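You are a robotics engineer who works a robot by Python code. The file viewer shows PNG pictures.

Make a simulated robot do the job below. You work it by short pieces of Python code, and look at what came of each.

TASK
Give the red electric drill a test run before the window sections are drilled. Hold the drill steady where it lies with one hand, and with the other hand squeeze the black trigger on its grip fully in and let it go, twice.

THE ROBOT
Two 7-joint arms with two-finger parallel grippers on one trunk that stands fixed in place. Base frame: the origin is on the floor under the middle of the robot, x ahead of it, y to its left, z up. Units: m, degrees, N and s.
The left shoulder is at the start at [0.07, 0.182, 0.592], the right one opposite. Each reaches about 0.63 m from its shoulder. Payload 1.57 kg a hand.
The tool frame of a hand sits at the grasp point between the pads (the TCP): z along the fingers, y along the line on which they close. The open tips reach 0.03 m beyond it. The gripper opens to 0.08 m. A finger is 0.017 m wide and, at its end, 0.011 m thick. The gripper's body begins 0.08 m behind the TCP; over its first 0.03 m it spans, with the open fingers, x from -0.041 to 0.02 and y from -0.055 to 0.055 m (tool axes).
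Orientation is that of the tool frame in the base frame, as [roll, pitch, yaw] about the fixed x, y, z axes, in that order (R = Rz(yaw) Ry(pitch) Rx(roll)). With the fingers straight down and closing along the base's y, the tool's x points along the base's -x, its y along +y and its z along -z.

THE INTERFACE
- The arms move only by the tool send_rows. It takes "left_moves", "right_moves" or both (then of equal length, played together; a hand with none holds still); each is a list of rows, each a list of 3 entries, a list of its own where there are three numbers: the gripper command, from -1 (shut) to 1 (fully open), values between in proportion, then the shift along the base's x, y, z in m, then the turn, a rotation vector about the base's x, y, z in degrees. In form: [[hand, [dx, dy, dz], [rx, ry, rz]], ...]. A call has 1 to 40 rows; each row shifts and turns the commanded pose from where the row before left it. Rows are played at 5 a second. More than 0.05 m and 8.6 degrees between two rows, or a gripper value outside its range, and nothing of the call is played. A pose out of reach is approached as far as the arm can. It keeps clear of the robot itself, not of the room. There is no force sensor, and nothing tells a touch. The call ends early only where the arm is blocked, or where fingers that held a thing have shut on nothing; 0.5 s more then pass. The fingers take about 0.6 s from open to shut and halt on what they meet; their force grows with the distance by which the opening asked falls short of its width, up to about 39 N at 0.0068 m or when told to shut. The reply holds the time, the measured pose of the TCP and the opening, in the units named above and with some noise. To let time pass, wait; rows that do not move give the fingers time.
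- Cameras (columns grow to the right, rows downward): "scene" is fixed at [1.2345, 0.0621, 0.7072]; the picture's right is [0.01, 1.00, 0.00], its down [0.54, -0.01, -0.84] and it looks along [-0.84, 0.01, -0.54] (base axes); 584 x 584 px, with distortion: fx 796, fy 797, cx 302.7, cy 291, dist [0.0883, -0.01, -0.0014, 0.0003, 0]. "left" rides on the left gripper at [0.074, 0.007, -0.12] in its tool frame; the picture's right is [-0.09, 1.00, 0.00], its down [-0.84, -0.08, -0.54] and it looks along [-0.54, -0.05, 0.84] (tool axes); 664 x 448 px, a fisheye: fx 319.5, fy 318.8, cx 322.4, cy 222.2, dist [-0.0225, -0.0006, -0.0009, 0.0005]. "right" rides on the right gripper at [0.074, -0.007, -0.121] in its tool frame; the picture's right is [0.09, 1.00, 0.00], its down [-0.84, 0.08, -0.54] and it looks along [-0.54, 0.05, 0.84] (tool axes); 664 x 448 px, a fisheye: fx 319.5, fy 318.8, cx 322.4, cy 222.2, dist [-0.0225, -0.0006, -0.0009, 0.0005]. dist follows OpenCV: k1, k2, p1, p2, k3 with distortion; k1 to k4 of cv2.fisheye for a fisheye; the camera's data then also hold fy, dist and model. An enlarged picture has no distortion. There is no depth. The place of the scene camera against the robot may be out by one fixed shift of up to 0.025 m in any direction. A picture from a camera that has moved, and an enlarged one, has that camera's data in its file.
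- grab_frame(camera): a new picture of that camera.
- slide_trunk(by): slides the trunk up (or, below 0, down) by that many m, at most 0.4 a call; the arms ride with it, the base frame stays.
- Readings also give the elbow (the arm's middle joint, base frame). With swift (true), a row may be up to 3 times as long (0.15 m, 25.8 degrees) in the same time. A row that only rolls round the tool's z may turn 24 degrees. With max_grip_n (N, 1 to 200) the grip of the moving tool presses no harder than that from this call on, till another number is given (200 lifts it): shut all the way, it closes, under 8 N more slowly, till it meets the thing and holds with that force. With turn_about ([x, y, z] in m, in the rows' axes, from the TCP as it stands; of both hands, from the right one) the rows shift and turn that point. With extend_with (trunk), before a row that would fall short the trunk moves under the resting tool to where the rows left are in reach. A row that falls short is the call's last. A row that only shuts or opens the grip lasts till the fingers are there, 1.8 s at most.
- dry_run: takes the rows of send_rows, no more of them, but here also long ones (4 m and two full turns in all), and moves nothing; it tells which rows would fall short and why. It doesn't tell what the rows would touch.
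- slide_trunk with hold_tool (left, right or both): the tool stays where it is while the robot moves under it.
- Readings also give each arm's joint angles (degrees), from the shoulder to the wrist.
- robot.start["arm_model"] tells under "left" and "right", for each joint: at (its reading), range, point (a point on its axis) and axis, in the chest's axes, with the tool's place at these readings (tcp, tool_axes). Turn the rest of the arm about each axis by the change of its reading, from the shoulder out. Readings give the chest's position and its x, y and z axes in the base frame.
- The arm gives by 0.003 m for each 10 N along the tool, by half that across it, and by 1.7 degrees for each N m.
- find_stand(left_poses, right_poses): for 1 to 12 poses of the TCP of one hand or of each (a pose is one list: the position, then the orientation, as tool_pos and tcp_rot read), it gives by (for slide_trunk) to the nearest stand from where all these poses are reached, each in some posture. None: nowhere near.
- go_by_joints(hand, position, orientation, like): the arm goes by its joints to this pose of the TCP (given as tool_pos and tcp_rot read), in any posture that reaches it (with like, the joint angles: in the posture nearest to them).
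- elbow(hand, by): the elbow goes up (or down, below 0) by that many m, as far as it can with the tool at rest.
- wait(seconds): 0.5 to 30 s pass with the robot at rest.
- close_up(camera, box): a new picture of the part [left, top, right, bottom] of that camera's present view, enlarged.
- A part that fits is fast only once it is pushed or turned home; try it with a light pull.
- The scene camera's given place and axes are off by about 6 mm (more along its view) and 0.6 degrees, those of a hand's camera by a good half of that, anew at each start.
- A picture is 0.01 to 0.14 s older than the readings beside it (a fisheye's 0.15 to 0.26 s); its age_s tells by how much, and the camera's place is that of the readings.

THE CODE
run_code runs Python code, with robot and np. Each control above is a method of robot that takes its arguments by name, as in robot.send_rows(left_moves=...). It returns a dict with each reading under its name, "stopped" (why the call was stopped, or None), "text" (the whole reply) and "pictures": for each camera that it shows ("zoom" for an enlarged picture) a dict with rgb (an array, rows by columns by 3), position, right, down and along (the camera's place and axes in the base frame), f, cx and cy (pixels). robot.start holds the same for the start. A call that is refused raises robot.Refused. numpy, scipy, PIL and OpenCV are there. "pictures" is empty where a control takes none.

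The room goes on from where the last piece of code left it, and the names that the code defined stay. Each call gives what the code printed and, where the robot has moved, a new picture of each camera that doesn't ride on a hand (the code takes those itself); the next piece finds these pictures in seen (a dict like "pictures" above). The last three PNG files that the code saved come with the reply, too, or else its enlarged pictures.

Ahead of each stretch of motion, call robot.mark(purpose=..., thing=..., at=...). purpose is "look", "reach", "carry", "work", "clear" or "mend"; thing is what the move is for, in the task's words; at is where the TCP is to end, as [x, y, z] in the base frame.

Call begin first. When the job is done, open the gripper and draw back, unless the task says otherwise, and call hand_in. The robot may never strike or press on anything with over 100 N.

Request:
begin()

```text
The code runs in /workdir/runs/start0.
clock: 0.0
left_tool_pos: [0.3217, 0.2283, 0.2368]
left_tcp_rot: [179.9, -0.2, 180.0]
left_width: 0.0798
left_joint angles: [11.1, 2.2, 10.2, 103.9, 0.2, -115.1, -10.3]
left_elbow: [0.138, 0.196, 0.3838]
right_tool_pos: [0.3172, -0.0844, 0.2555]
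right_tcp_rot: [-180.0, 0.1, 179.9]
right_width: 0.08
right_joint angles: [31.8, 19.6, -50.2, 104.3, 38.0, -108.2, 55.6]
right_elbow: [0.1926, -0.2383, 0.4225]
trunk travel left (down, up): [-0.23, 0.71]
chest position: [0.0013, 0.0004, 0.5919]
chest axes: [[1.0, 0.0, -0.0021], [0.0, 1.0, -0.0004], [0.0021, 0.0004, 1.0]]
at 0 s; pictures: scene
```

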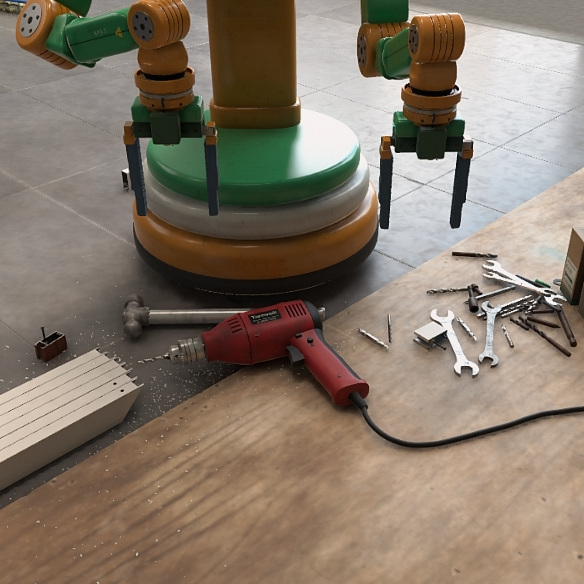

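```python
from PIL import Image
import json
print({k:v for k,v in robot.start.items() if k not in ('pictures',)})
p=robot.start['pictures']['scene']
print({k:v for k,v in p.items() if k!='rgb'})
z=robot.close_up(camera='scene',box=[120,240,400,460])
Z1=z['pictures']['zoom']; print({k:v for k,v in Z1.items() if k!='rgb'}, Z1['rgb'].shape)
Image.fromarray(Z1['rgb']).save('z1.png')
L0=robot.grab_frame(camera='left')['pictures']['left'];R0=robot.grab_frame(camera='right')['pictures']['right']
Image.fromarray(L0['rgb']).save('l0.png');Image.fromarray(R0['rgb']).save('r0.png')
print({k:v for k,v in L0.items() if k!='rgb'});print({k:v for k,v in R0.items() if k!='rgb'})
```

```text
{'stopped': None, 'text': 'clock: 0.0\nleft_tool_pos: [0.3217, 0.2283, 0.2368]\nleft_tcp_rot: [179.9, -0.2, 180.0]\nleft_width: 0.0798\nleft_joint angles: [11.1, 2.2, 10.2, 103.9, 0.2, -115.1, -10.3]\nleft_elbow: [0.138, 0.196, 0.3838]\nright_tool_pos: [0.3172, -0.0844, 0.2555]\nright_tcp_rot: [-180.0, 0.1, 179.9]\nright_width: 0.08\nright_joint angles: [31.8, 19.6, -50.2, 104.3, 38.0, -108.2, 55.6]\nright_elbow: [0.1926, -0.2383, 0.4225]\ntrunk travel left (down, up): [-0.23, 0.71]\nchest position: [0.0013, 0.0004, 0.5919]\nchest axes: [[1.0, 0.0, -0.0021], [0.0, 1.0, -0.0004], [0.0021, 0.0004, 1.0]]', 'clock': 0.0, 'left_tool_pos': [0.3217, 0.2283, 0.2368], 'left_tcp_rot': [179.9, -0.2, 180.0], 'left_width': 0.0798, 'left_joint angles': [11.1, 2.2, 10.2, 103.9, 0.2, -115.1, -10.3], 'left_elbow': [0.138, 0.196, 0.3838], 'right_tool_pos': [0.3172, -0.0844, 0.2555], 'right_tcp_rot': [-180.0, 0.1, 179.9], 'right_width': 0.08, 'right_joint angles': [31.8, 19.6, -50.2, 104.3, 38.0, -108.2, 55.6], 'right_elbow': [0.1926, -0.2383, 0.4225], 'trunk travel left (down, up)': [-0.23, 0.71], 'chest position': [0.0013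, 0.0004, 0.5919], 'chest axes': [[1.0, 0.0, -0.0021], [0.0, 1.0, -0.0004], [0.0021, 0.0004, 1.0]], 'arm_model': {'left': {'at': [11.08, 2.19, 10.18, 103.89, 0.19, -115.12, -10.32], 'range': [[-66.0, 170.0], [-23.0, 147.0], [-147.0, 147.0], [2.0, 144.0], [-164.0, 164.0], [-115.0, 115.0], [-172.0, 172.0]], 'point': [[0.0688, 0.1296, 0.0], [0.0688, 0.1818, 0.0], [0.0815, 0.1843, -0.0642], [0.1327, 0.1942, -0.2096], [0.1995, 0.2064, -0.2023], [0.3214, 0.2287, -0.1437], [0.3216, 0.2287, -0.1987]], 'axis': [[0.0, -1.0, -0.0004], [0.981, -0.0001, 0.1943], [-0.1941, -0.0385, 0.9802], [0.1807, -0.9835, -0.0028], [-0.8894, -0.1622, -0.4274], [0.1793, -0.9838, 0.0001], [-0.0032, -0.0004, 1.0]], 'slides': [False, False, False, False, False, False, False], 'tcp': [0.3221, 0.2288, -0.3537], 'tool_axes': [[-1.0, -0.0001, -0.0032], [-0.0001, 1.0, 0.0004], [0.0032, 0.0004, -1.0]]}, 'right': {'at': [31.77, 19.59, -50.17, 104.31, 38.02, -108.21, 55.56], 'range': [[-66.0, 170.0], [-23.0, 147.0], [-147.0, 147.0], [2.0, 144.0], [-164.0, 164.0], [-115.0, 115.0], [-172.0, 172.0]], 'point': [[0.0688, -0.13, -0.0001], [0.0688, -0.1822, -0.0001], [0.1014, -0.2042, -0.0525], [0.1927, -0.2392, -0.1722], [0.2418, -0.1919, -0.1686], [0.3153, -0.0845, -0.1255], [0.3155, -0.0845, -0.1805]], 'axis': [[0.0, -1.0, -0.0004], [-0.8491, 0.0002, -0.5283], [0.4977, -0.335, -0.8], [0.5385, -0.6037, 0.5878], [0.5358, 0.7838, 0.3141], [0.8248, -0.5654, 0.0039], [0.0041, -0.0009, -1.0]], 'slides': [False, False, False, False, False, False, False], 'tcp': [0.3161, -0.0847, -0.3355], 'tool_axes': [[-1.0, -0.0002, -0.0041], [-0.0002, 1.0, -0.0009], [0.0041, -0.0009, -1.0]]}}}
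{'position': array([1.2345, 0.0621, 0.7072]), 'right': array([0.0105, 0.9999, 0.    ]), 'down': array([ 0.5365, -0.0056, -0.8439]), 'along': array([-0.8438,  0.0089, -0.5365]), 'f': 796.0, 'cx': 302.7, 'cy': 291.0, 'fy': 797.0, 'dist': array([ 0.0883, -0.01  , -0.0014,  0.0003,  0.    ]), 'model': 'radial', 'age_s': 0.084}
{'position': array([1.2345, 0.0621, 0.7072]), 'right': array([0.0105, 0.9999, 0.    ]), 'down': array([ 0.5365, -0.0056, -0.8439]), 'along': array([-0.8438,  0.0089, -0.5365]), 'f': 1666.4, 'cx': 380.6, 'cy': 169.1, 'age_s': 0.084} (584, 584, 3)
{'position': array([0.2503, 0.2352, 0.3581]), 'right': array([9.180e-02, 9.958e-01, 4.000e-04]), 'down': array([ 0.8372, -0.0773,  0.5413]), 'along': array([ 0.5391, -0.0493, -0.8408]), 'f': 319.5, 'cx': 322.4, 'cy': 222.2, 'fy': 318.8, 'dist': array([-0.0225, -0.0006, -0.0009,  0.0005]), 'model': 'fisheye', 'age_s': 0.19}
{'position': array([ 0.2448, -0.0906,  0.3756]), 'right': array([-0.0927,  0.9957, -0.003 ]), 'down': array([0.8367, 0.0795, 0.542 ]), 'along': array([ 0.5399,  0.0478, -0.8404]), 'f': 319.5, 'cx': 322.4, 'cy': 222.2, 'fy': 318.8, 'dist': array([-0.0225, -0.0006, -0.0009,  0.0005]), 'model': 'fisheye', 'age_s': 0.251}
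at 0 s; pictures: z1.png, l0.png, r0.png
```

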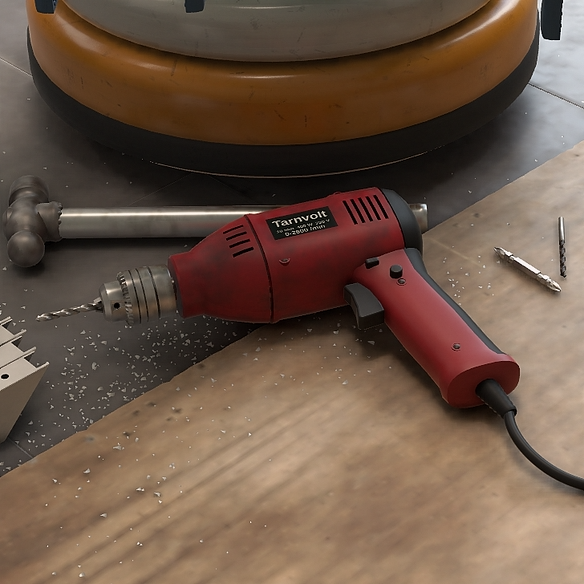

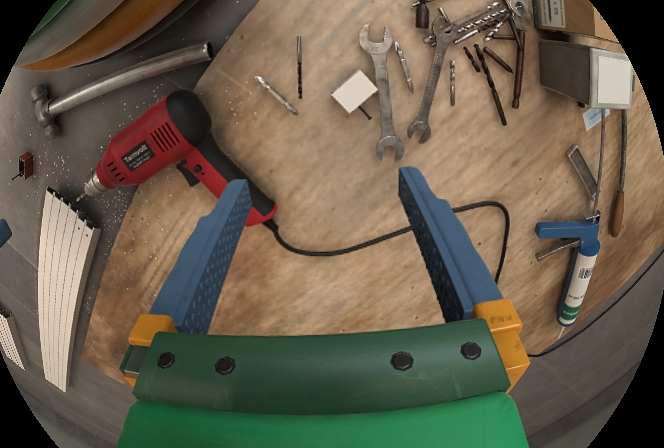

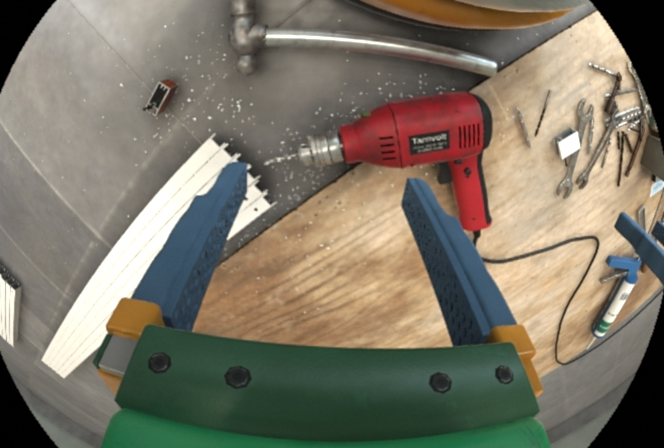

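```python
def zoom(cam,box,name=None):
    z=robot.close_up(camera=cam,box=box)['pictures']['zoom']
    if name: Image.fromarray(z['rgb']).save(name)
    print({k:v for k,v in z.items() if k!='rgb'}, z['rgb'].shape)
    return z
ZS=zoom('scene',[265,295,385,415],'zs.png')
ZL=zoom('left',[130,80,300,250],'zl.png')
ZR=zoom('right',[370,80,530,240],'zr.png')
```

```text
{'position': array([1.2345, 0.0621, 0.7072]), 'right': array([0.0105, 0.9999, 0.    ]), 'down': array([ 0.5365, -0.0056, -0.8439]), 'along': array([-0.8438,  0.0089, -0.5365]), 'f': 3878.3, 'cx': 183.4, 'cy': -19.0, 'age_s': 0.084} (584, 584, 3)
{'position': array([0.2503, 0.2352, 0.3581]), 'right': array([9.180e-02, 9.958e-01, 4.000e-04]), 'down': array([ 0.8372, -0.0773,  0.5413]), 'along': array([ 0.5391, -0.0493, -0.8408]), 'f': 958.9, 'cx': 731.6, 'cy': 554.4, 'age_s': 0.19} (664, 664, 3)
{'position': array([ 0.2448, -0.0906,  0.3756]), 'right': array([-0.0927,  0.9957, -0.003 ]), 'down': array([0.8367, 0.0795, 0.542 ]), 'along': array([ 0.5399,  0.0478, -0.8404]), 'f': 950.3, 'cx': -142.8, 'cy': 577.2, 'age_s': 0.251} (664, 664, 3)
at 0 s; pictures: zs.png, zl.png, zr.png
```

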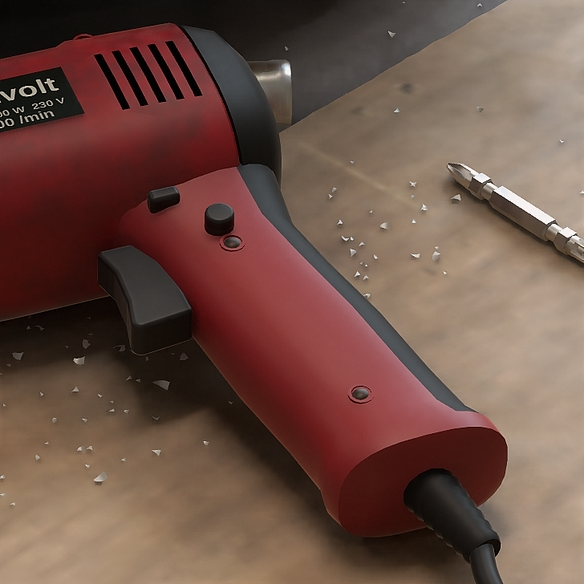

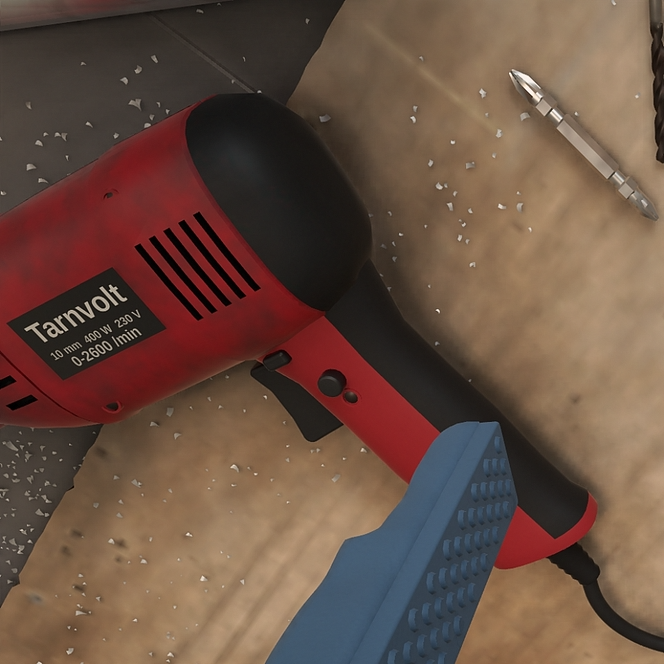

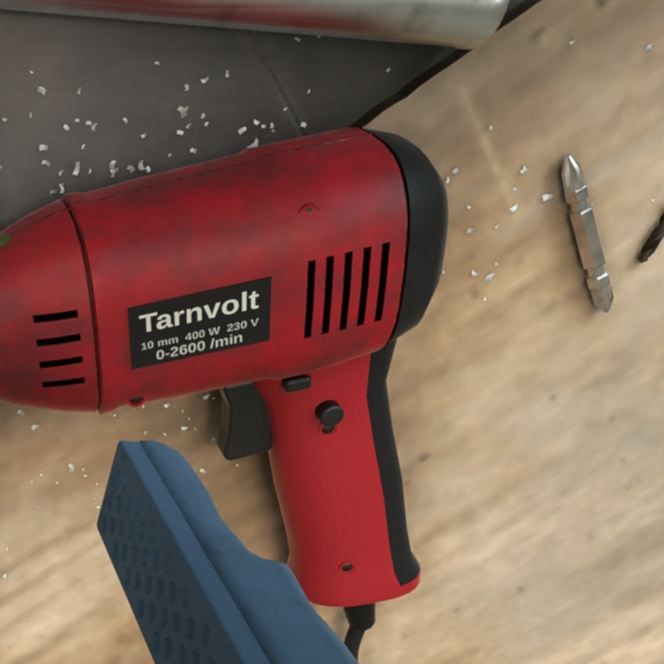

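```python
import cv2
def ray(p,uv):
    u,v=uv
    if p.get('model')=='fisheye':
        K=np.array([[p['f'],0,p['cx']],[0,p['fy'],p['cy']],[0,0,1]])
        x,y=cv2.fisheye.undistortPoints(np.array([[[u,v]]],float),K,np.array(p['dist'],float))[0,0]
    elif p.get('model')=='radial':
        K=np.array([[p['f'],0,p['cx']],[0,p['fy'],p['cy']],[0,0,1]])
        x,y=cv2.undistortPoints(np.array([[[u,v]]],float),K,np.array(p['dist'],float))[0,0]
    else:
        x=(u-p['cx'])/p['f'];y=(v-p['cy'])/p['f']
    d=np.array(p['right'])*x+np.array(p['down'])*y+np.array(p['along'])
    return np.array(p['position']),d/np.linalg.norm(d)
def proj(p,X):
    X=np.atleast_2d(X)-p['position']
    c=np.stack([X@p['right'],X@p['down'],X@p['along']],1)
    if p.get('model')=='fisheye':
        K=np.array([[p['f'],0,p['cx']],[0,p['fy'],p['cy']],[0,0,1]])
        return cv2.fisheye.projectPoints(c[None],np.zeros(3),np.zeros(3),K,np.array(p['dist'],float))[0][0]
    if p.get('model')=='radial':
        K=np.array([[p['f'],0,p['cx']],[0,p['fy'],p['cy']],[0,0,1]])
        return cv2.projectPoints(c,np.zeros(3),np.zeros(3),K,np.array(p['dist'],float))[0][:,0]
    return np.stack([p['cx']+p['f']*c[:,0]/c[:,2],p['cy']+p['f']*c[:,1]/c[:,2]],1)
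def tri(*obs):
    A=np.zeros((3,3));b=np.zeros(3);rs=[ray(p,uv) for p,uv in obs]
    for o,d in rs:
        M=np.eye(3)-np.outer(d,d);A+=M;b+=M@o
    X=np.linalg.solve(A,b)
    return X,[round(float(np.linalg.norm(np.cross(X-o,d))),4) for o,d in rs]
def onz(p,uv,z):
    o,d=ray(p,uv);return o+d*(z-o[2])/d[2]
np.set_printoptions(precision=4,suppress=True)
F={'lock':((219,211),(331,382),(330,412)),
'slider':((164,192),(276,360),(297,382)),
'screw1':((232,242),(350,397),(328,428)),
'screw2':((360,394),None,(347,567)),
'trig top lower tip':((138,324),(309,441),(230,459)),
'label TR':((61,67),(113,267),(271,277)),
'label BR':((84,113),(166,328),(269,337)),
'bit tip':((448,165),(511,70),(571,155)),
'vent5 top':((170,41),(198,213),(387,243)),
'vent5 bot':((198,96),(257,290),(378,320)),
}
for k,(s,l,r) in F.items():
    o=[(ZS,s)]+([(ZL,l)] if l else [])+[(ZR,r)]
    print(k,tri(*o), 'LR',tri(*o[1:]) if l else '')
```

```text
lock (array([0.3582, 0.0864, 0.0679]), [0.0072, 0.0084, 0.0031]) LR (array([0.3633, 0.0899, 0.0563]), [0.0003, 0.0003])
slider (array([0.349 , 0.0712, 0.0678]), [0.0073, 0.0084, 0.0027]) LR (array([0.3537, 0.0743, 0.0563]), [0.0, 0.0])
screw1 (array([0.3658, 0.0898, 0.0636]), [0.0066, 0.0077, 0.0026]) LR (array([0.3705, 0.0932, 0.0532]), [0.0004, 0.0004])
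screw2 (array([0.4239, 0.1174, 0.0613]), [0.0003, 0.0003]) LR 
trig top lower tip (array([0.3861, 0.064 , 0.051 ]), [0.0068, 0.0077, 0.002]) LR (array([0.3912, 0.0671, 0.0408]), [0.0007, 0.0007])
label TR (array([0.3116, 0.0425, 0.0844]), [0.0082, 0.0089, 0.002]) LR (array([0.3151, 0.0455, 0.0734]), [0.0001, 0.0001])
label BR (array([0.3309, 0.0491, 0.0821]), [0.0079, 0.0087, 0.0019]) LR (array([0.3349, 0.0522, 0.0713]), [0.0004, 0.0004])
bit tip (array([0.2764, 0.1571, 0.0272]), [0.0059, 0.0073, 0.0026]) LR (array([0.2785, 0.1618, 0.0161]), [0.001, 0.001])
vent5 top (array([0.2988, 0.0736, 0.0851]), [0.0078, 0.0086, 0.0023]) LR (array([0.3019, 0.0772, 0.0744]), [0.0005, 0.0005])
vent5 bot (array([0.3222, 0.0813, 0.0824]), [0.0073, 0.0082, 0.0021]) LR (array([0.3258, 0.0849, 0.0723]), [0.0004, 0.0004])
at 0 s; pictures: none, as the robot has not moved
```

```python
ZSR=zoom('scene',[105,90,240,225],'a.png')
ZSL=zoom('scene',[360,105,495,240],'b.png')
ZS2=zoom('scene',[125,270,285,430],'c.png')
```

```text
{'position': array([1.2345, 0.0621, 0.7072]), 'right': array([0.0105, 0.9999, 0.    ]), 'down': array([ 0.5365, -0.0056, -0.8439]), 'along': array([-0.8438,  0.0089, -0.5365]), 'f': 3464.5, 'cx': 855.2, 'cy': 868.1, 'age_s': 0.084} (584, 584, 3)
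{'position': array([1.2345, 0.0621, 0.7072]), 'right': array([0.0105, 0.9999, 0.    ]), 'down': array([ 0.5365, -0.0056, -0.8439]), 'along': array([-0.8438,  0.0089, -0.5365]), 'f': 3462.3, 'cx': -247.8, 'cy': 803.4, 'age_s': 0.084} (584, 584, 3)
{'position': array([1.2345, 0.0621, 0.7072]), 'right': array([0.0105, 0.9999, 0.    ]), 'down': array([ 0.5365, -0.0056, -0.8439]), 'along': array([-0.8438,  0.0089, -0.5365]), 'f': 2914.3, 'cx': 648.2, 'cy': 76.6, 'age_s': 0.084} (584, 584, 3)
at 0 s; pictures: a.png, b.png, c.png
```

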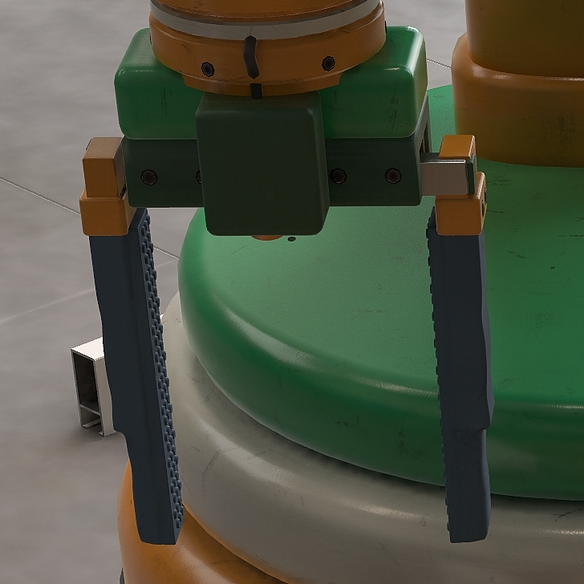

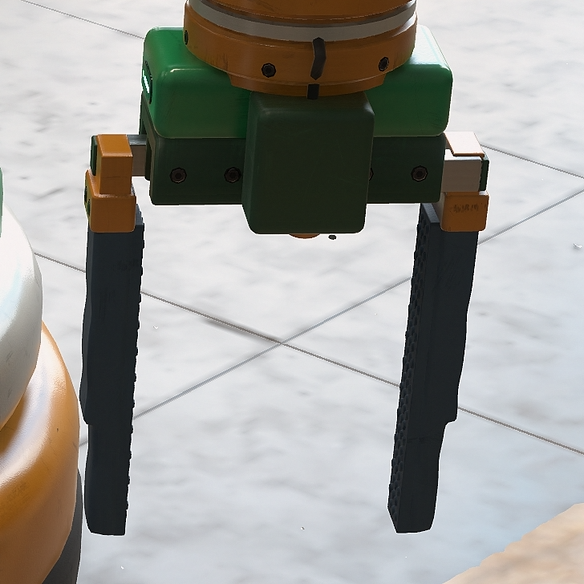

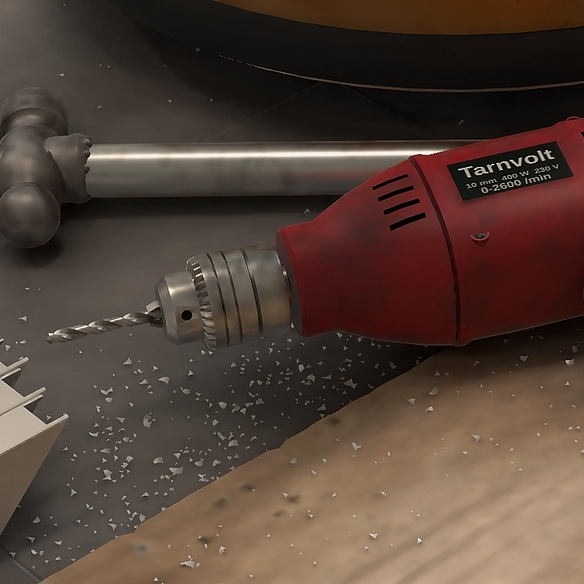

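```python
from scipy.optimize import least_squares
from scipy.spatial.transform import Rotation as Rot
tipsobs=[(ZSR,(175,545),[0.3172+0.007,-0.0844-0.04,0.2255]),(ZSR,(451,543),[0.3172+0.007,-0.0844+0.04,0.2255]),
(ZSL,(125,535),[0.3217+0.007,0.2283-0.04,0.2068]),(ZSL,(397,533),[0.3217+0.007,0.2283+0.04,0.2068])]
for p,uv,X in tipsobs: print(uv,proj(p,X))
def corr(p,c):
    q=dict(p);B=np.stack([p['right'],p['down'],p['along']],1)
    q['position']=p['position']+B@c[:3]
    B2=B@Rot.from_rotvec(c[3:]).as_matrix()
    q['right'],q['down'],q['along']=B2.T
    return q
keys=list(F)
X0=np.array([tri(*([(ZS,F[k][0])]+([(ZL,F[k][1])] if F[k][1] else [])+[(ZR,F[k][2])]))[0] for k in keys])
def res(x):
    cs,cl,cr=x[:6],x[6:12],x[12:18];X=x[18:].reshape(-1,3);r=[]
    for k,P in zip(keys,X):
        for p,c,uv,s in zip((ZS,ZL,ZR),(cs,cl,cr),F[k],(2,1.5,1.5)):
            if uv: r+=list((proj(corr(p,c),P)[0]-uv)/s)
    for p,uv,P in tipsobs: r+=list((proj(corr(p,cs),P)[0]-uv)/4)
    r+=list(cs[:3]/0.015)+list(cs[3:]/np.radians(0.5))
    for c in (cl,cr): r+=list(c[:3]/0.0025)+list(c[3:]/np.radians(0.3))
    return np.array(r)
s=least_squares(res,np.r_[np.zeros(18),X0.ravel()],x_scale=0.01)
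print(s.cost); 
CS,CL,CR=s.x[:6],s.x[6:12],s.x[12:18]
for c in (CS,CL,CR): print(c[:3],np.degrees(c[3:]))
for k,P in zip(keys,s.x[18:].reshape(-1,3)): print(k,P)
```

```text
(175, 545) [[192.5111 594.8807]]
(451, 543) [[463.1871 593.557 ]]
(125, 535) [[142.9228 587.8033]]
(397, 533) [[410.3444 586.4524]]
9.026913660294616
[-0.001   0.0142 -0.0002] [-0.0648  0.2943  0.1264]
[-0.0018  0.0007 -0.0031] [-0.0659 -0.1821 -0.0903]
[-0.0005 -0.0007  0.0029] [ 0.0003 -0.2568 -0.1051]
lock [0.3628 0.0856 0.0577]
slider [0.3533 0.0702 0.0578]
screw1 [0.3705 0.089  0.0534]
screw2 [0.431  0.1217 0.0473]
trig top lower tip [0.3912 0.0628 0.0411]
label TR [0.3148 0.0413 0.0751]
label BR [0.3346 0.048  0.0727]
bit tip [0.2788 0.1578 0.0143]
vent5 top [0.3018 0.0728 0.0752]
vent5 bot [0.3258 0.0806 0.0725]
at 0 s; pictures: none, as the robot has not moved
```

```python
ZL2=zoom('left',[60,90,200,230],'a.png')
ZR2=zoom('right',[250,60,430,240],'b.png')
ZR3=zoom('right',[420,135,500,215],'c.png')
```

```text
{'position': array([0.2503, 0.2352, 0.3581]), 'right': array([0.0918, 0.9958, 0.0004]), 'down': array([ 0.8372, -0.0773,  0.5413]), 'along': array([ 0.5391, -0.0493, -0.8408]), 'f': 813.5, 'cx': 992.7, 'cy': 569.2, 'age_s': 0.19} (664, 664, 3)
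{'position': array([ 0.2448, -0.0906,  0.3756]), 'right': array([-0.0927,  0.9957, -0.003 ]), 'down': array([0.8367, 0.0795, 0.542 ]), 'along': array([ 0.5399,  0.0478, -0.8404]), 'f': 1025.0, 'cx': 263.0, 'cy': 604.3, 'age_s': 0.251} (664, 664, 3)
{'position': array([ 0.2448, -0.0906,  0.3756]), 'right': array([-0.0927,  0.9957, -0.003 ]), 'down': array([0.8367, 0.0795, 0.542 ]), 'along': array([ 0.5399,  0.0478, -0.8404]), 'f': 2003.0, 'cx': -632.8, 'cy': 674.2, 'age_s': 0.251} (664, 664, 3)
at 0 s; pictures: a.png, b.png, c.png
```

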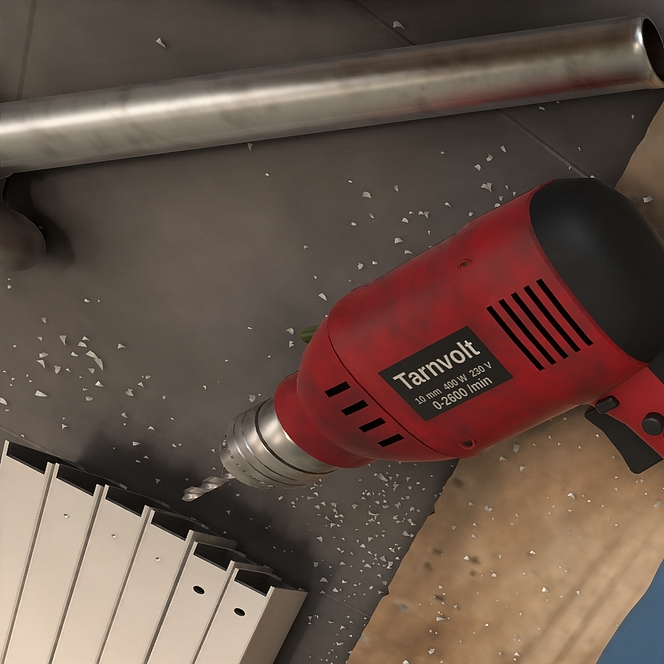

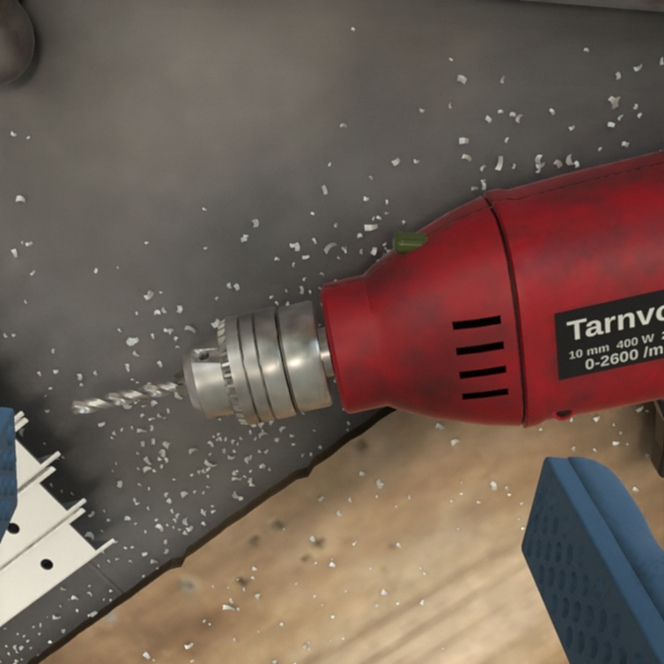

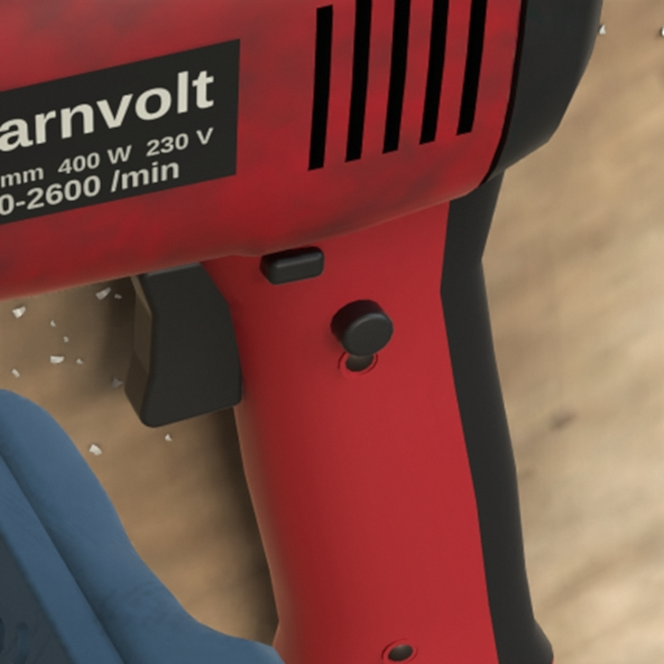

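```python
S=lambda p:corr(p,CS);Lc=lambda p:corr(p,CL);Rc=lambda p:corr(p,CR)
G={'drill tip':[(S(ZS2),(47,339)),(Lc(ZL2),(182,498)),(Rc(ZR2),(72,408))],
'label TL':[(S(ZS2),(447,165)),(Lc(ZL2),(378,373)),(Rc(ZR2),(555,314))],
'label BL':[(S(ZS2),(463,200)),(Lc(ZL2),(425,422)),(Rc(ZR2),(559,379))],
'screw low':[(S(ZS2),(480,236)),(Lc(ZL2),(467,444)),(Rc(ZR2),(563,413))],
'lamp':[(Lc(ZL2),(304,335)),(Rc(ZR2),(400,242))],
'trig tip top':[(S(ZS),(138,324)),(Lc(ZL),(309,441)),(Rc(ZR3),(146,426))],
'trig root low':[(S(ZS),(191,309)),(Lc(ZL),(343,425)),(Rc(ZR3),(240,403))],
'trig upper front':[(S(ZS),(101,251)),(Lc(ZL),(251,372)),(Rc(ZR3),(143,277))],
'trig upper root':[(S(ZS),(130,246)),(Rc(ZR3),(203,264))],
'cord':[(S(ZS),(483,548)),(Lc(ZL),(589,581)),(Rc(ZR),(357,627))],
'redblack end':[(S(ZS),(461,411)),(Lc(ZL),(556,539)),(Rc(ZR),(400,586))],
'redblack top':[(S(ZS),(237,167)),(Lc(ZL),(325,316)),(Rc(ZR),(371,353))],
}
GP={}
for k,o in G.items():
    GP[k],e=tri(*o);print(k,GP[k],e)
def ortho(p,z,xr=(0.24,0.5),yr=(-0.16,0.2),res=0.0004,grid=0.02):
    xs=np.arange(xr[0],xr[1],res);ys=np.arange(yr[0],yr[1],res)
    Y,X=np.meshgrid(ys,xs);P=np.stack([X.ravel(),Y.ravel(),np.full(X.size,z)],1)
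    uv=proj(p,P).reshape(len(xs),len(ys),2).astype(np.float32)
    im=cv2.remap(np.ascontiguousarray(p['rgb']),uv[...,0],uv[...,1],cv2.INTER_CUBIC)
    for x in np.arange(np.ceil(xr[0]/grid)*grid,xr[1],grid):
        r=int(round((x-xr[0])/res));im[r:r+1]=im[r:r+1]//2+100;cv2.putText(im,'%.2f'%x,(0,r+10),0,0.35,(255,255,0),1)
    for y in np.arange(np.ceil(yr[0]/grid)*grid,yr[1],grid):
        c=int(round((y-yr[0])/res));im[:,c:c+1]=im[:,c:c+1]//2+100;cv2.putText(im,'%.2f'%y,(c+1,22),0,0.35,(255,255,0),1)
    return im
ZRall=zoom('right',[255,30,515,290]);ZLall=zoom('left',[70,50,300,280])
Image.fromarray(ortho(Rc(ZRall),0.037)).save('a.png')
Image.fromarray(ortho(Lc(ZLall),0.037)).save('b.png')
Image.fromarray(ortho(S(Z1),0.037)).save('c.png')
```

```text
drill tip [ 0.3865 -0.1465  0.0375] [0.0006, 0.0004, 0.0008]
label TL [0.3287 0.0002 0.0739] [0.0001, 0.0002, 0.0002]
label BL [0.349  0.0069 0.0719] [0.0001, 0.0001, 0.0001]
screw low [0.3622 0.0134 0.0647] [0.0001, 0.0002, 0.0002]
lamp [ 0.3193 -0.0442  0.0453] [0.0001, 0.0001]
trig tip top [0.3914 0.0625 0.0409] [0.0003, 0.0005, 0.0005]
trig root low [0.3855 0.0774 0.0415] [0.0001, 0.0001, 0.0]
trig upper front [0.3622 0.0523 0.044 ] [0.0005, 0.0006, 0.0009]
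trig upper root [0.3596 0.061  0.0442] [0.0002, 0.0002]
cord [0.4717 0.1514 0.0277] [0.0008, 0.0006, 0.0011]
redblack end [0.438  0.1474 0.0467] [0.0008, 0.0005, 0.0004]
redblack top [0.3405 0.0914 0.0576] [0.0, 0.0003, 0.0003]
{'position': array([ 0.2448, -0.0906,  0.3756]), 'right': array([-0.0927,  0.9957, -0.003 ]), 'down': array([0.8367, 0.0795, 0.542 ]), 'along': array([ 0.5399,  0.0478, -0.8404]), 'f': 612.1, 'cx': 152.6, 'cy': 510.4, 'age_s': 0.251} (664, 664, 3)
{'position': array([0.2503, 0.2352, 0.3581]), 'right': array([0.0918, 0.9958, 0.0004]), 'down': array([ 0.8372, -0.0773,  0.5413]), 'along': array([ 0.5391, -0.0493, -0.8408]), 'f': 573.8, 'cx': 704.6, 'cy': 503.5, 'age_s': 0.19} (664, 664, 3)
at 0 s; pictures: a.png, b.png, c.png
```

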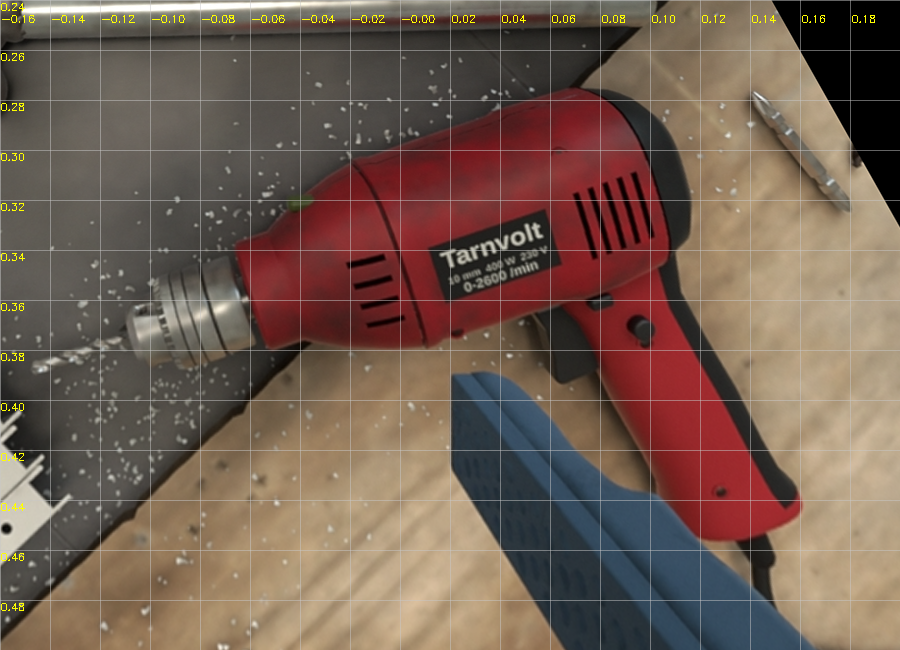

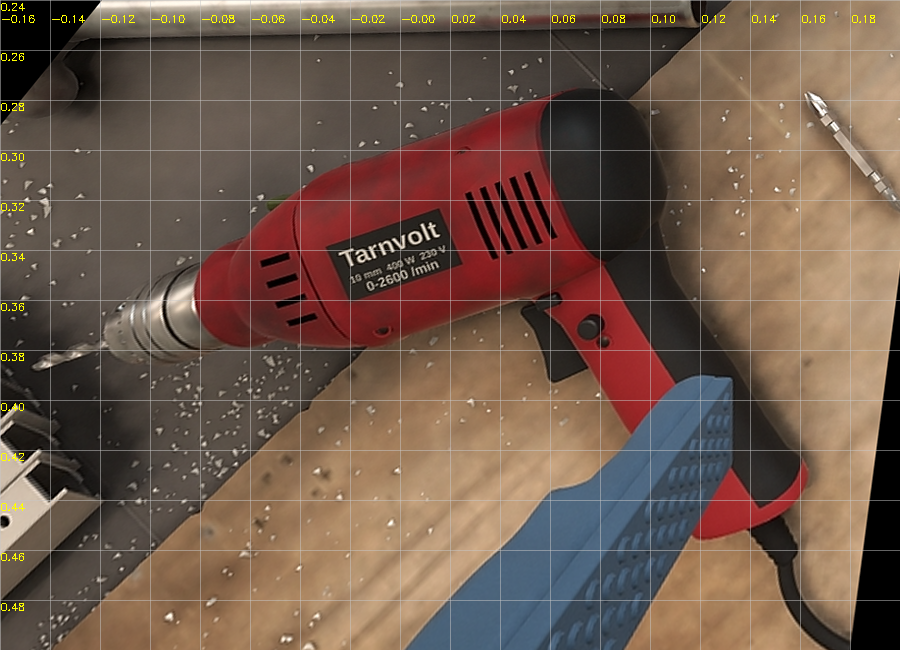

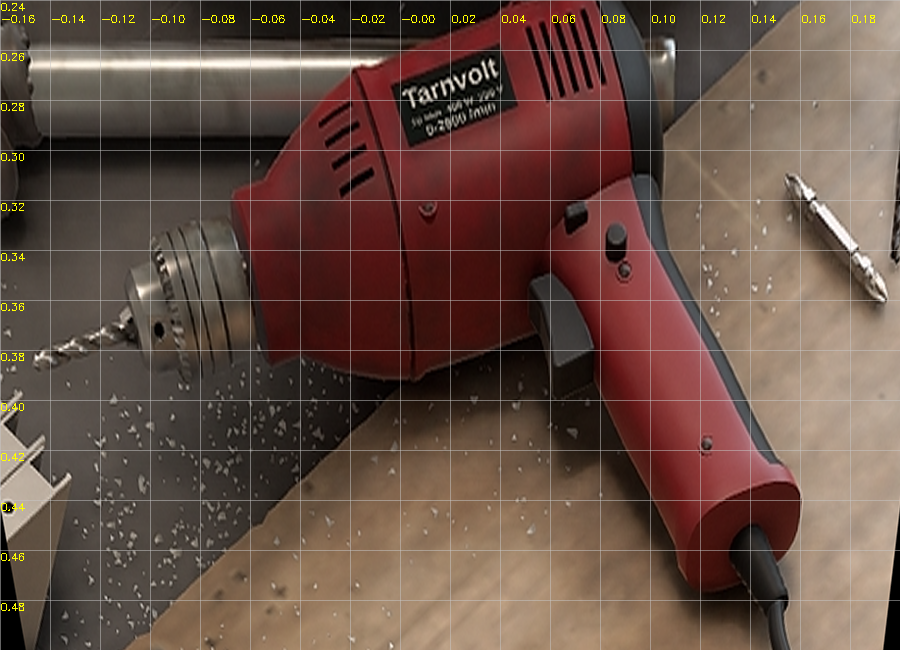

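```python
O=GP['drill tip'].copy()
ang=np.radians(18.5);U=np.array([-np.sin(ang),np.cos(ang),0]);V=np.array([np.cos(ang),np.sin(ang),0]);Zv=np.array([0,0,1.])
def W(u,v,z): return np.array([O[0],O[1],0])+u*U+v*V+z*Zv
def D(P): P=np.array(P);return np.array([(P-O)@U,(P-O)@V,P[2]])
for k,P in list(GP.items())+list(zip(keys,s.x[18:].reshape(-1,3))): print(k,D(P))
def orthoD(p,dz=0,ur=(0.06,0.30),vr=(-0.05,0.15),res=0.00025,grid=0.01):
    vs=np.arange(vr[0],vr[1],res);us=np.arange(ur[0],ur[1],res)
    UU,VV=np.meshgrid(us,vs);zz=0.0375+0.018*UU-0.09*VV+dz
    P=np.array([O[0],O[1],0])+UU.reshape(-1,1)*U+VV.reshape(-1,1)*V+zz.reshape(-1,1)*Zv
    uv=proj(p,P).reshape(len(vs),len(us),2).astype(np.float32)
    im=cv2.remap(np.ascontiguousarray(p['rgb']),uv[...,0],uv[...,1],cv2.INTER_CUBIC)
    im=(255*(im/255.)**0.7).astype(np.uint8)
    for x in np.arange(np.ceil(vr[0]/grid)*grid,vr[1],grid):
        r=int(round((x-vr[0])/res));im[r:r+1]=im[r:r+1]//4*3+50;cv2.putText(im,'%d'%round(x*1000),(0,r+10),0,0.35,(255,255,0),1)
    for y in np.arange(np.ceil(ur[0]/grid)*grid,ur[1],grid):
        c=int(round((y-ur[0])/res));im[:,c:c+1]=im[:,c:c+1]//4*3+50;cv2.putText(im,'%d'%round(y*1000),(c+1,22),0,0.35,(255,255,0),1)
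    return im
def comb(a,b): return np.where(a.sum(2,keepdims=True)>160,a,b)
Image.fromarray(orthoD(Rc(ZRall))).save('a.png')
Image.fromarray(orthoD(Lc(ZLall))).save('b.png')
Image.fromarray(orthoD(S(Z1))).save('c.png')
for p in (Rc(ZRall),Lc(ZLall),S(Z1)): print(D(p['position']))
print('chip',tri((Lc(ZL),(483,93)),(Rc(ZR),(523,169)),(S(ZS),(413,183))), tri((Lc(ZL),(524,116)),(Rc(ZR),(547,197)),(S(ZS),(456,197))))
```

```text
drill tip [0.     0.     0.0375]
label TL [ 0.1574 -0.0083  0.0739]
label BL [0.1573 0.0131 0.0719]
screw low [0.1593 0.0276 0.0647]
lamp [ 0.1183 -0.0313  0.0453]
trig tip top [0.1966 0.071  0.0409]
trig root low [0.2126 0.0701 0.0415]
trig upper front [0.1962 0.04   0.044 ]
trig upper root [0.2052 0.0403 0.0442]
cord [0.2554 0.1753 0.0277]
redblack end [0.2623 0.1421 0.0467]
redblack top [0.2401 0.0319 0.0576]
lock [0.2276 0.0512 0.0577]
slider [0.216  0.0372 0.0578]
screw1 [0.2283 0.0595 0.0534]
screw2 [0.2402 0.1273 0.0473]
trig top lower tip [0.197  0.0708 0.0411]
label TR [ 0.2008 -0.0084  0.0751]
label BR [0.2009 0.0125 0.0727]
bit tip [ 0.3227 -0.0056  0.0143]
vent5 top [ 0.2348 -0.0107  0.0752]
vent5 bot [0.2346 0.0145 0.0725]
[ 0.0973 -0.1159  0.3728]
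[ 0.404  -0.0098  0.3611]
[-0.0747  0.8774  0.6953]
chip (array([0.2849, 0.1463, 0.0113]), [0.0002, 0.0006, 0.0005]) (array([0.293 , 0.1586, 0.0119]), [0.0001, 0.0005, 0.0005])
at 0 s; pictures: a.png, b.png, c.png
```

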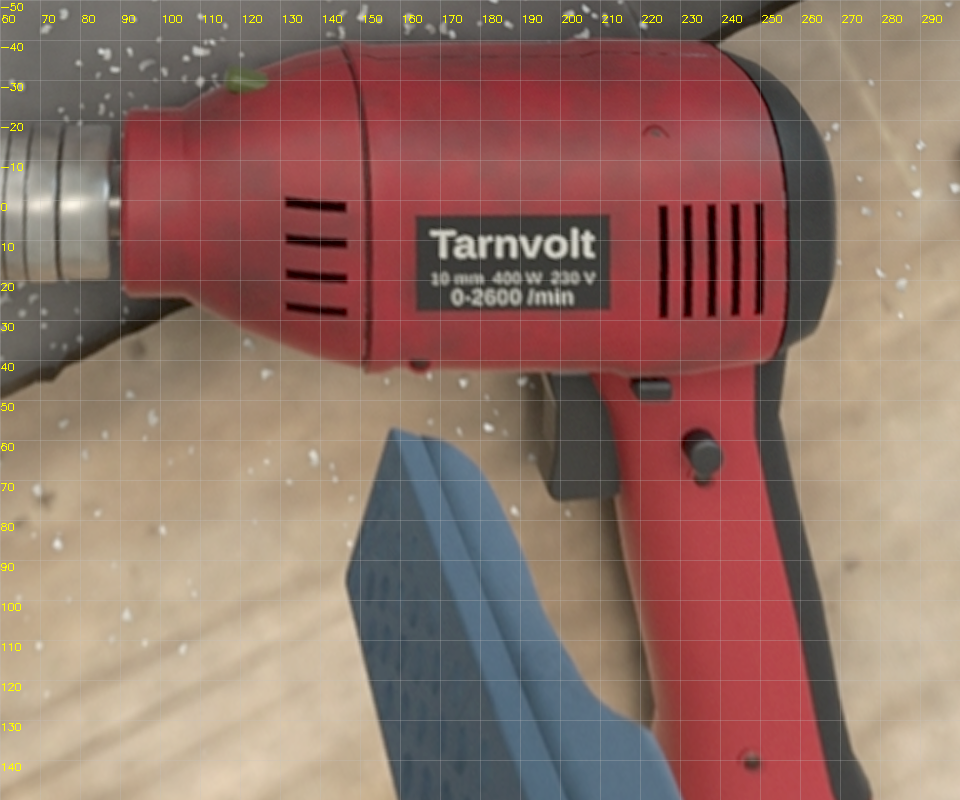

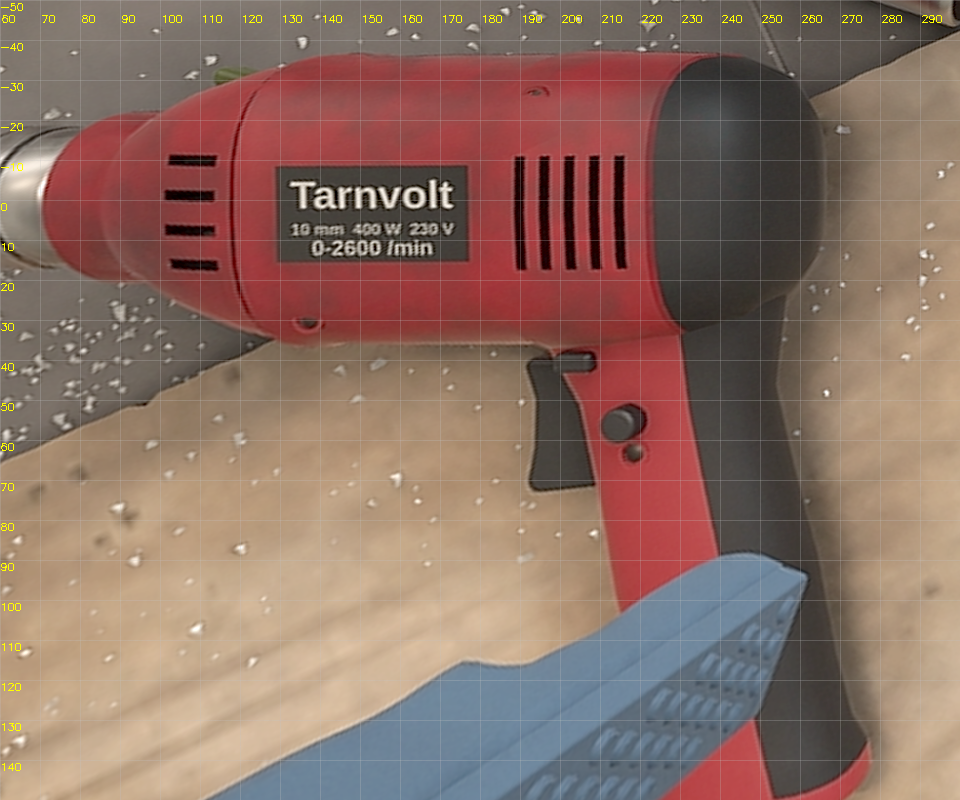

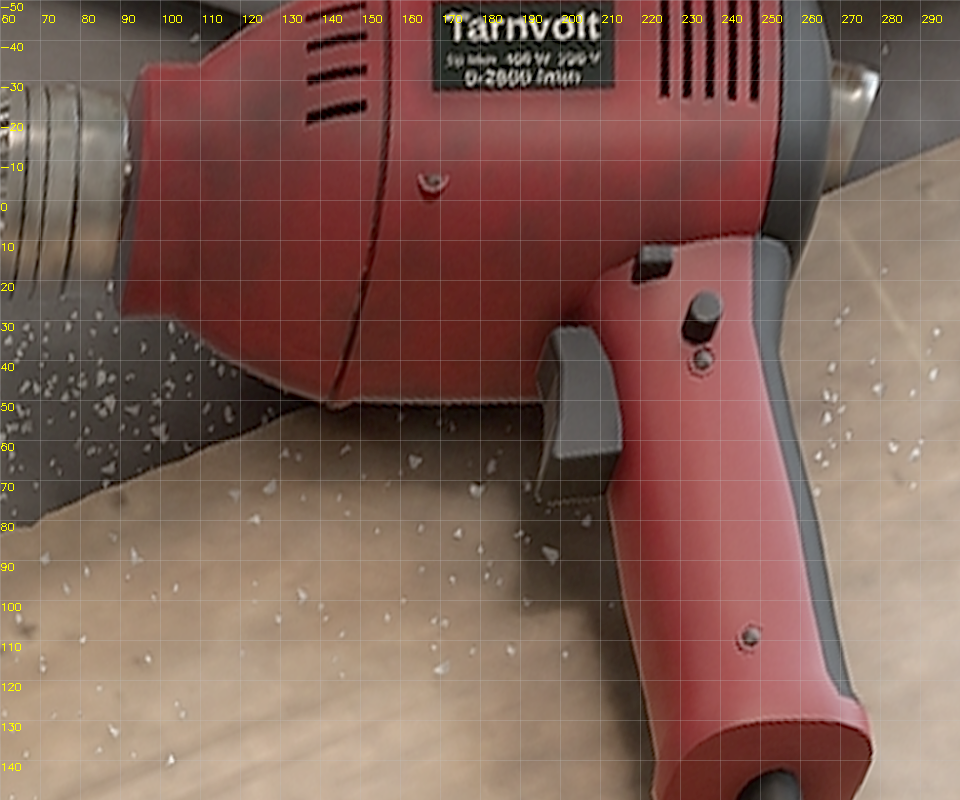

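```python
def Rm(rpy): return Rot.from_euler('xyz',rpy,degrees=True)
def axes(x,z):
    x=np.array(x,float);z=np.array(z,float);return Rot.from_matrix(np.stack([x,np.cross(z,x),z],1))
t=np.radians(22)
zR=np.sin(t)*U-np.cos(t)*Zv; xR=-np.cos(t)*U-np.sin(t)*Zv
RR=axes(xR,zR); PR=W(0.151,-0.0003,0.051)
a=np.radians(8); N=np.cos(a)*U-np.sin(a)*V; Gd=np.sin(a)*U+np.cos(a)*V
RL=axes(-Gd,-Zv); PL=W(0.2245,0.059,0.050)
print(PR,RR.as_euler('xyz',degrees=True),PL,RL.as_euler('xyz',degrees=True))
g=lambda w: float(np.clip(w/0.04-1,-1,1))
def rows(p0,R0,p1,R1,n,g0,g1,via=None):
    s_=np.linspace(0,1,n+1); s_=0.35*s_+0.65*(3*s_**2-2*s_**3)
    p0=np.array(p0);p1=np.array(p1)
    c=(p0+p1)/2 if via is None else np.array(via)
    P=[(1-k)**2*p0+2*k*(1-k)*c+k*k*p1 for k in s_]
    rv=(R1*R0.inv()).as_rotvec(degrees=True)
    return [[float(g0+(g1-g0)*s_[i+1]),(P[i+1]-P[i]).tolist(),(rv*(s_[i+1]-s_[i])).tolist()] for i in range(n)]
st=robot.start
preR=PR-0.07*zR; preL=PL+0.07*Zv
rr=rows(st['right_tool_pos'],Rm(st['right_tcp_rot']),preR,RR,18,1,1,via=preR-0.07*zR)
rl=rows(st['left_tool_pos'],Rm(st['left_tcp_rot']),preL,RL,18,g(0.073),g(0.073),via=preL+[0,0.02,0.08])
print(max(np.linalg.norm(r[2]) for r in rr))
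print(robot.dry_run(left_moves=rl+rows(preL,RL,PL,RL,4,0.8,0.8),right_moves=rr+rows(preR,RR,PR,RR,4,1,1))['text'])
print(robot.find_stand(left_poses=[list(PL)+list(RL.as_euler('xyz',degrees=True))],right_poses=[list(PR)+list(RR.as_euler('xyz',degrees=True))])['text'])
```

```text
[ 0.3383 -0.0034  0.051 ] [180.   22.  -71.5] [0.3712 0.0852 0.05  ] [-180.     0.  -153.5]
8.079471795170056
left hand would fall short: row 20, 21, 22 (row 20: the arm is stretched; short by 0.015 m and 0.0 degrees; the last pose is in reach with the trunk moved by -0.1 m; with extend_with the robot looks for a place from which the rows are in reach)
right hand would fall short: row 19, 20, 21, 22 (row 19: the arm is stretched; short by 0.006 m and 0.0 degrees; the last pose is in reach with the trunk moved by -0.15 m; with extend_with the robot looks for a place from which the rows are in reach)
by: -0.2
at 0 s; pictures: scene
```

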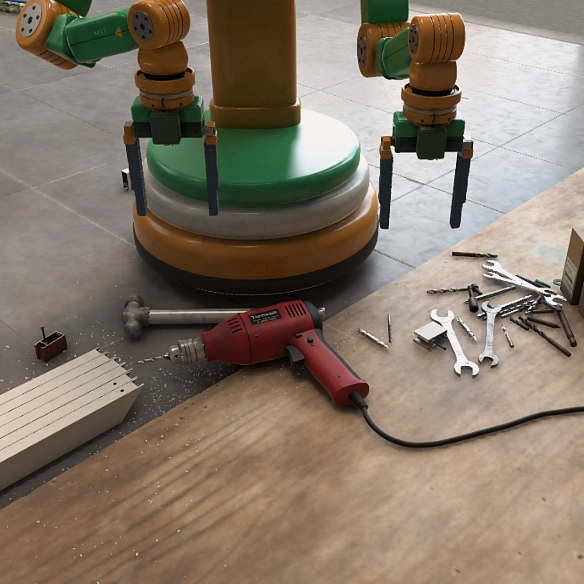

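```python
AM=robot.start['arm_model']
def fk(h,q,cz):
    m=AM[h];R=np.eye(3);tt=np.zeros(3);pts=[]
    for i in range(7):
        ax=np.array(m['axis'][i]);p=np.array(m['point'][i]);Ri=Rot.from_rotvec(ax*np.radians(q[i]-m['at'][i])).as_matrix()
        pts.append(R@p+tt);tt=R@(p-Ri@p)+tt;R=R@Ri
    c=np.array([0.0013,0.0004,cz])
    return R@np.array(m['tcp'])+tt+c,R@np.array(m['tool_axes']).T,np.array(pts)+c
def ik(h,P,Rt,cz,q0=None):
    m=AM[h];rg=np.array(m['range']);q0=np.clip(np.array(m['at'] if q0 is None else q0),rg[:,0]+.1,rg[:,1]-.1)
    def f(q):
        p,R,_=fk(h,q,cz);return np.r_[(p-P)*1000,(Rot.from_matrix(R)*Rt.inv()).as_rotvec(degrees=True)*3,(q-q0)*0.01]
    r=least_squares(f,q0,bounds=(rg[:,0],rg[:,1]));return r.x,np.linalg.norm(f(r.x)[:6])
for by in (-0.1,-0.13,-0.15,-0.2):
    for h,P,pre,Rt in (('right',PR,preR,RR),('left',PL,preL,RL)):
        q1,e1=ik(h,pre,Rt,0.592+by);q,e=ik(h,P,Rt,0.592+by,q1);print(by,h,q1.round(),round(e1,2),q.round(),round(e,2),fk(h,q,0.592+by)[2][3])
for by in (0.14,0.15):
    hiR=PR-0.07*zR+by*Zv;hiL=PL+(0.06+by)*Zv
    rr=rows(st['right_tool_pos'],Rm(st['right_tcp_rot']),hiR,RR,18,1,1)
    rl=rows(st['left_tool_pos'],Rm(st['left_tcp_rot']),hiL,RL,18,g(0.073),g(0.073))
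    print(hiR,hiL,robot.dry_run(left_moves=rl+rows(hiL,RL,PL+(by-0.01)*Zv,RL,4,0.8,0.8),right_moves=rr+rows(hiR,RR,PR+(by-0.01)*Zv,RR,4,1,1))['text'])
```

```text
-0.1 right [ 39.  17. -55.  75.  60. -80. -68.] 0.01 [ 36.   6. -58.  52.  58. -66. -77.] 0.0 [ 0.2099 -0.1863  0.3226]
-0.1 left [  23.  -20.    0.   78.  -19. -101.   31.] 0.0 [ 25. -17.   2.  56. -17. -81.  34.] 0.0 [0.1779 0.1182 0.3119]
-0.13 right [ 40.  19. -53.  82.  62. -85. -63.] 0.01 [ 37.  10. -58.  65.  57. -73. -70.] 0.0 [ 0.2107 -0.2025  0.2945]
-0.13 left [  24.  -21.   -1.   84.  -20. -109.   29.] 0.0 [ 23. -19.   1.  67. -18. -90.  32.] 0.0 [0.1713 0.1129 0.28  ]
-0.15 right [ 42.  20. -52.  86.  63. -89. -61.] 0.01 [ 37.  12. -57.  71.  57. -77. -66.] 0.0 [ 0.2124 -0.2099  0.277 ]
-0.15 left [  30.   -1.  -25.   87.   13. -115.   54.] 0.02 [ 27.  -1. -26.  73.  11. -97.  52.] 0.0 [0.1866 0.1691 0.2565]
-0.2 right [ 46.  20. -48.  93.  66. -98. -54.] 0.01 [ 40.  15. -54.  83.  59. -86. -59.] 0.0 [ 0.2193 -0.2206  0.2356]
-0.2 left [  48.   15.  -46.   93.   46. -115.   78.] 0.01 [  41.   15.  -51.   84.   40. -101.   73.] 0.0 [0.2227 0.2217 0.2393]
[ 0.3466 -0.0282  0.2559] [0.3712 0.0852 0.25  ] left hand would fall short: row 9, 10, 11, 12, 13, 14, 15 (row 9: the arm would meet the robot's body; short by 0.011 m and 2.0 degrees; another posture of the arm reaches the last pose; with extend_with the robot looks for a place from which the rows are in reach)
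[ 0.3466 -0.0282  0.2659] [0.3712 0.0852 0.26  ] left hand would fall short: row 7, 8, 9, 10, 11, 12, 13, 14, 15, 16, 17, 18 (row 7: the arm would meet the robot's body; short by 0.01 m and 2.0 degrees; another posture of the arm reaches the last pose; with extend_with the robot looks for a place from which the rows are in reach)
at 0 s; pictures: scene
```

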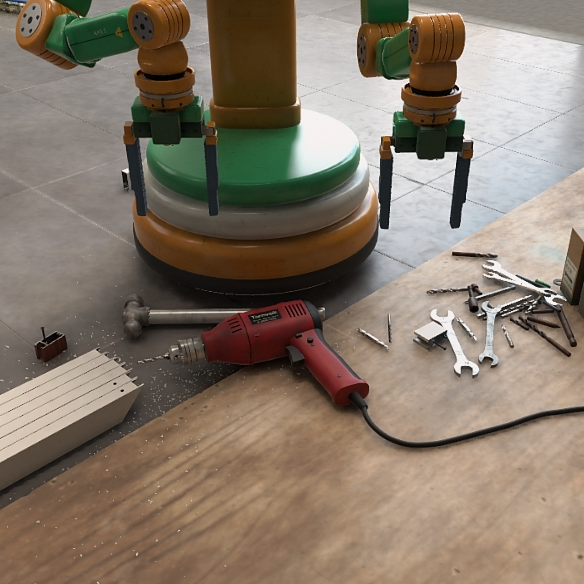

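```python
for by in (0.09,0.10,0.11,0.12):
    hiR=PR-0.06*zR+by*Zv;hiL=PL+(0.06+by)*Zv
    rr=rows(st['right_tool_pos'],Rm(st['right_tcp_rot']),hiR,RR,18,1,1)
    rl=rows(st['left_tool_pos'],Rm(st['left_tcp_rot']),hiL,RL,18,g(0.073),g(0.073))
    print(by,robot.dry_run(left_moves=rl+rows(hiL,RL,PL+(by-0.005)*Zv,RL,4,0.8,0.8),right_moves=rr+rows(hiR,RR,PR+(by-0.005)*Zv,RR,4,1,1))['text'])
```

```text
0.09 left hand would fall short: row 11 (row 11: the arm would meet the robot's body; short by 0.012 m and 2.0 degrees; another posture of the arm reaches the last pose; with extend_with the robot looks for a place from which the rows are in reach)
0.1 left hand would fall short: row 11 (row 11: the arm would meet the robot's body; short by 0.011 m and 2.0 degrees; another posture of the arm reaches the last pose; with extend_with the robot looks for a place from which the rows are in reach)
0.11 left hand would fall short: row 11 (row 11: the arm would meet the robot's body; short by 0.011 m and 2.0 degrees; another posture of the arm reaches the last pose; with extend_with the robot looks for a place from which the rows are in reach)
0.12 left hand would fall short: row 11 (row 11: the arm would meet the robot's body; short by 0.011 m and 2.0 degrees; another posture of the arm reaches the last pose; with extend_with the robot looks for a place from which the rows are in reach)
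at 0 s; pictures: scene
```

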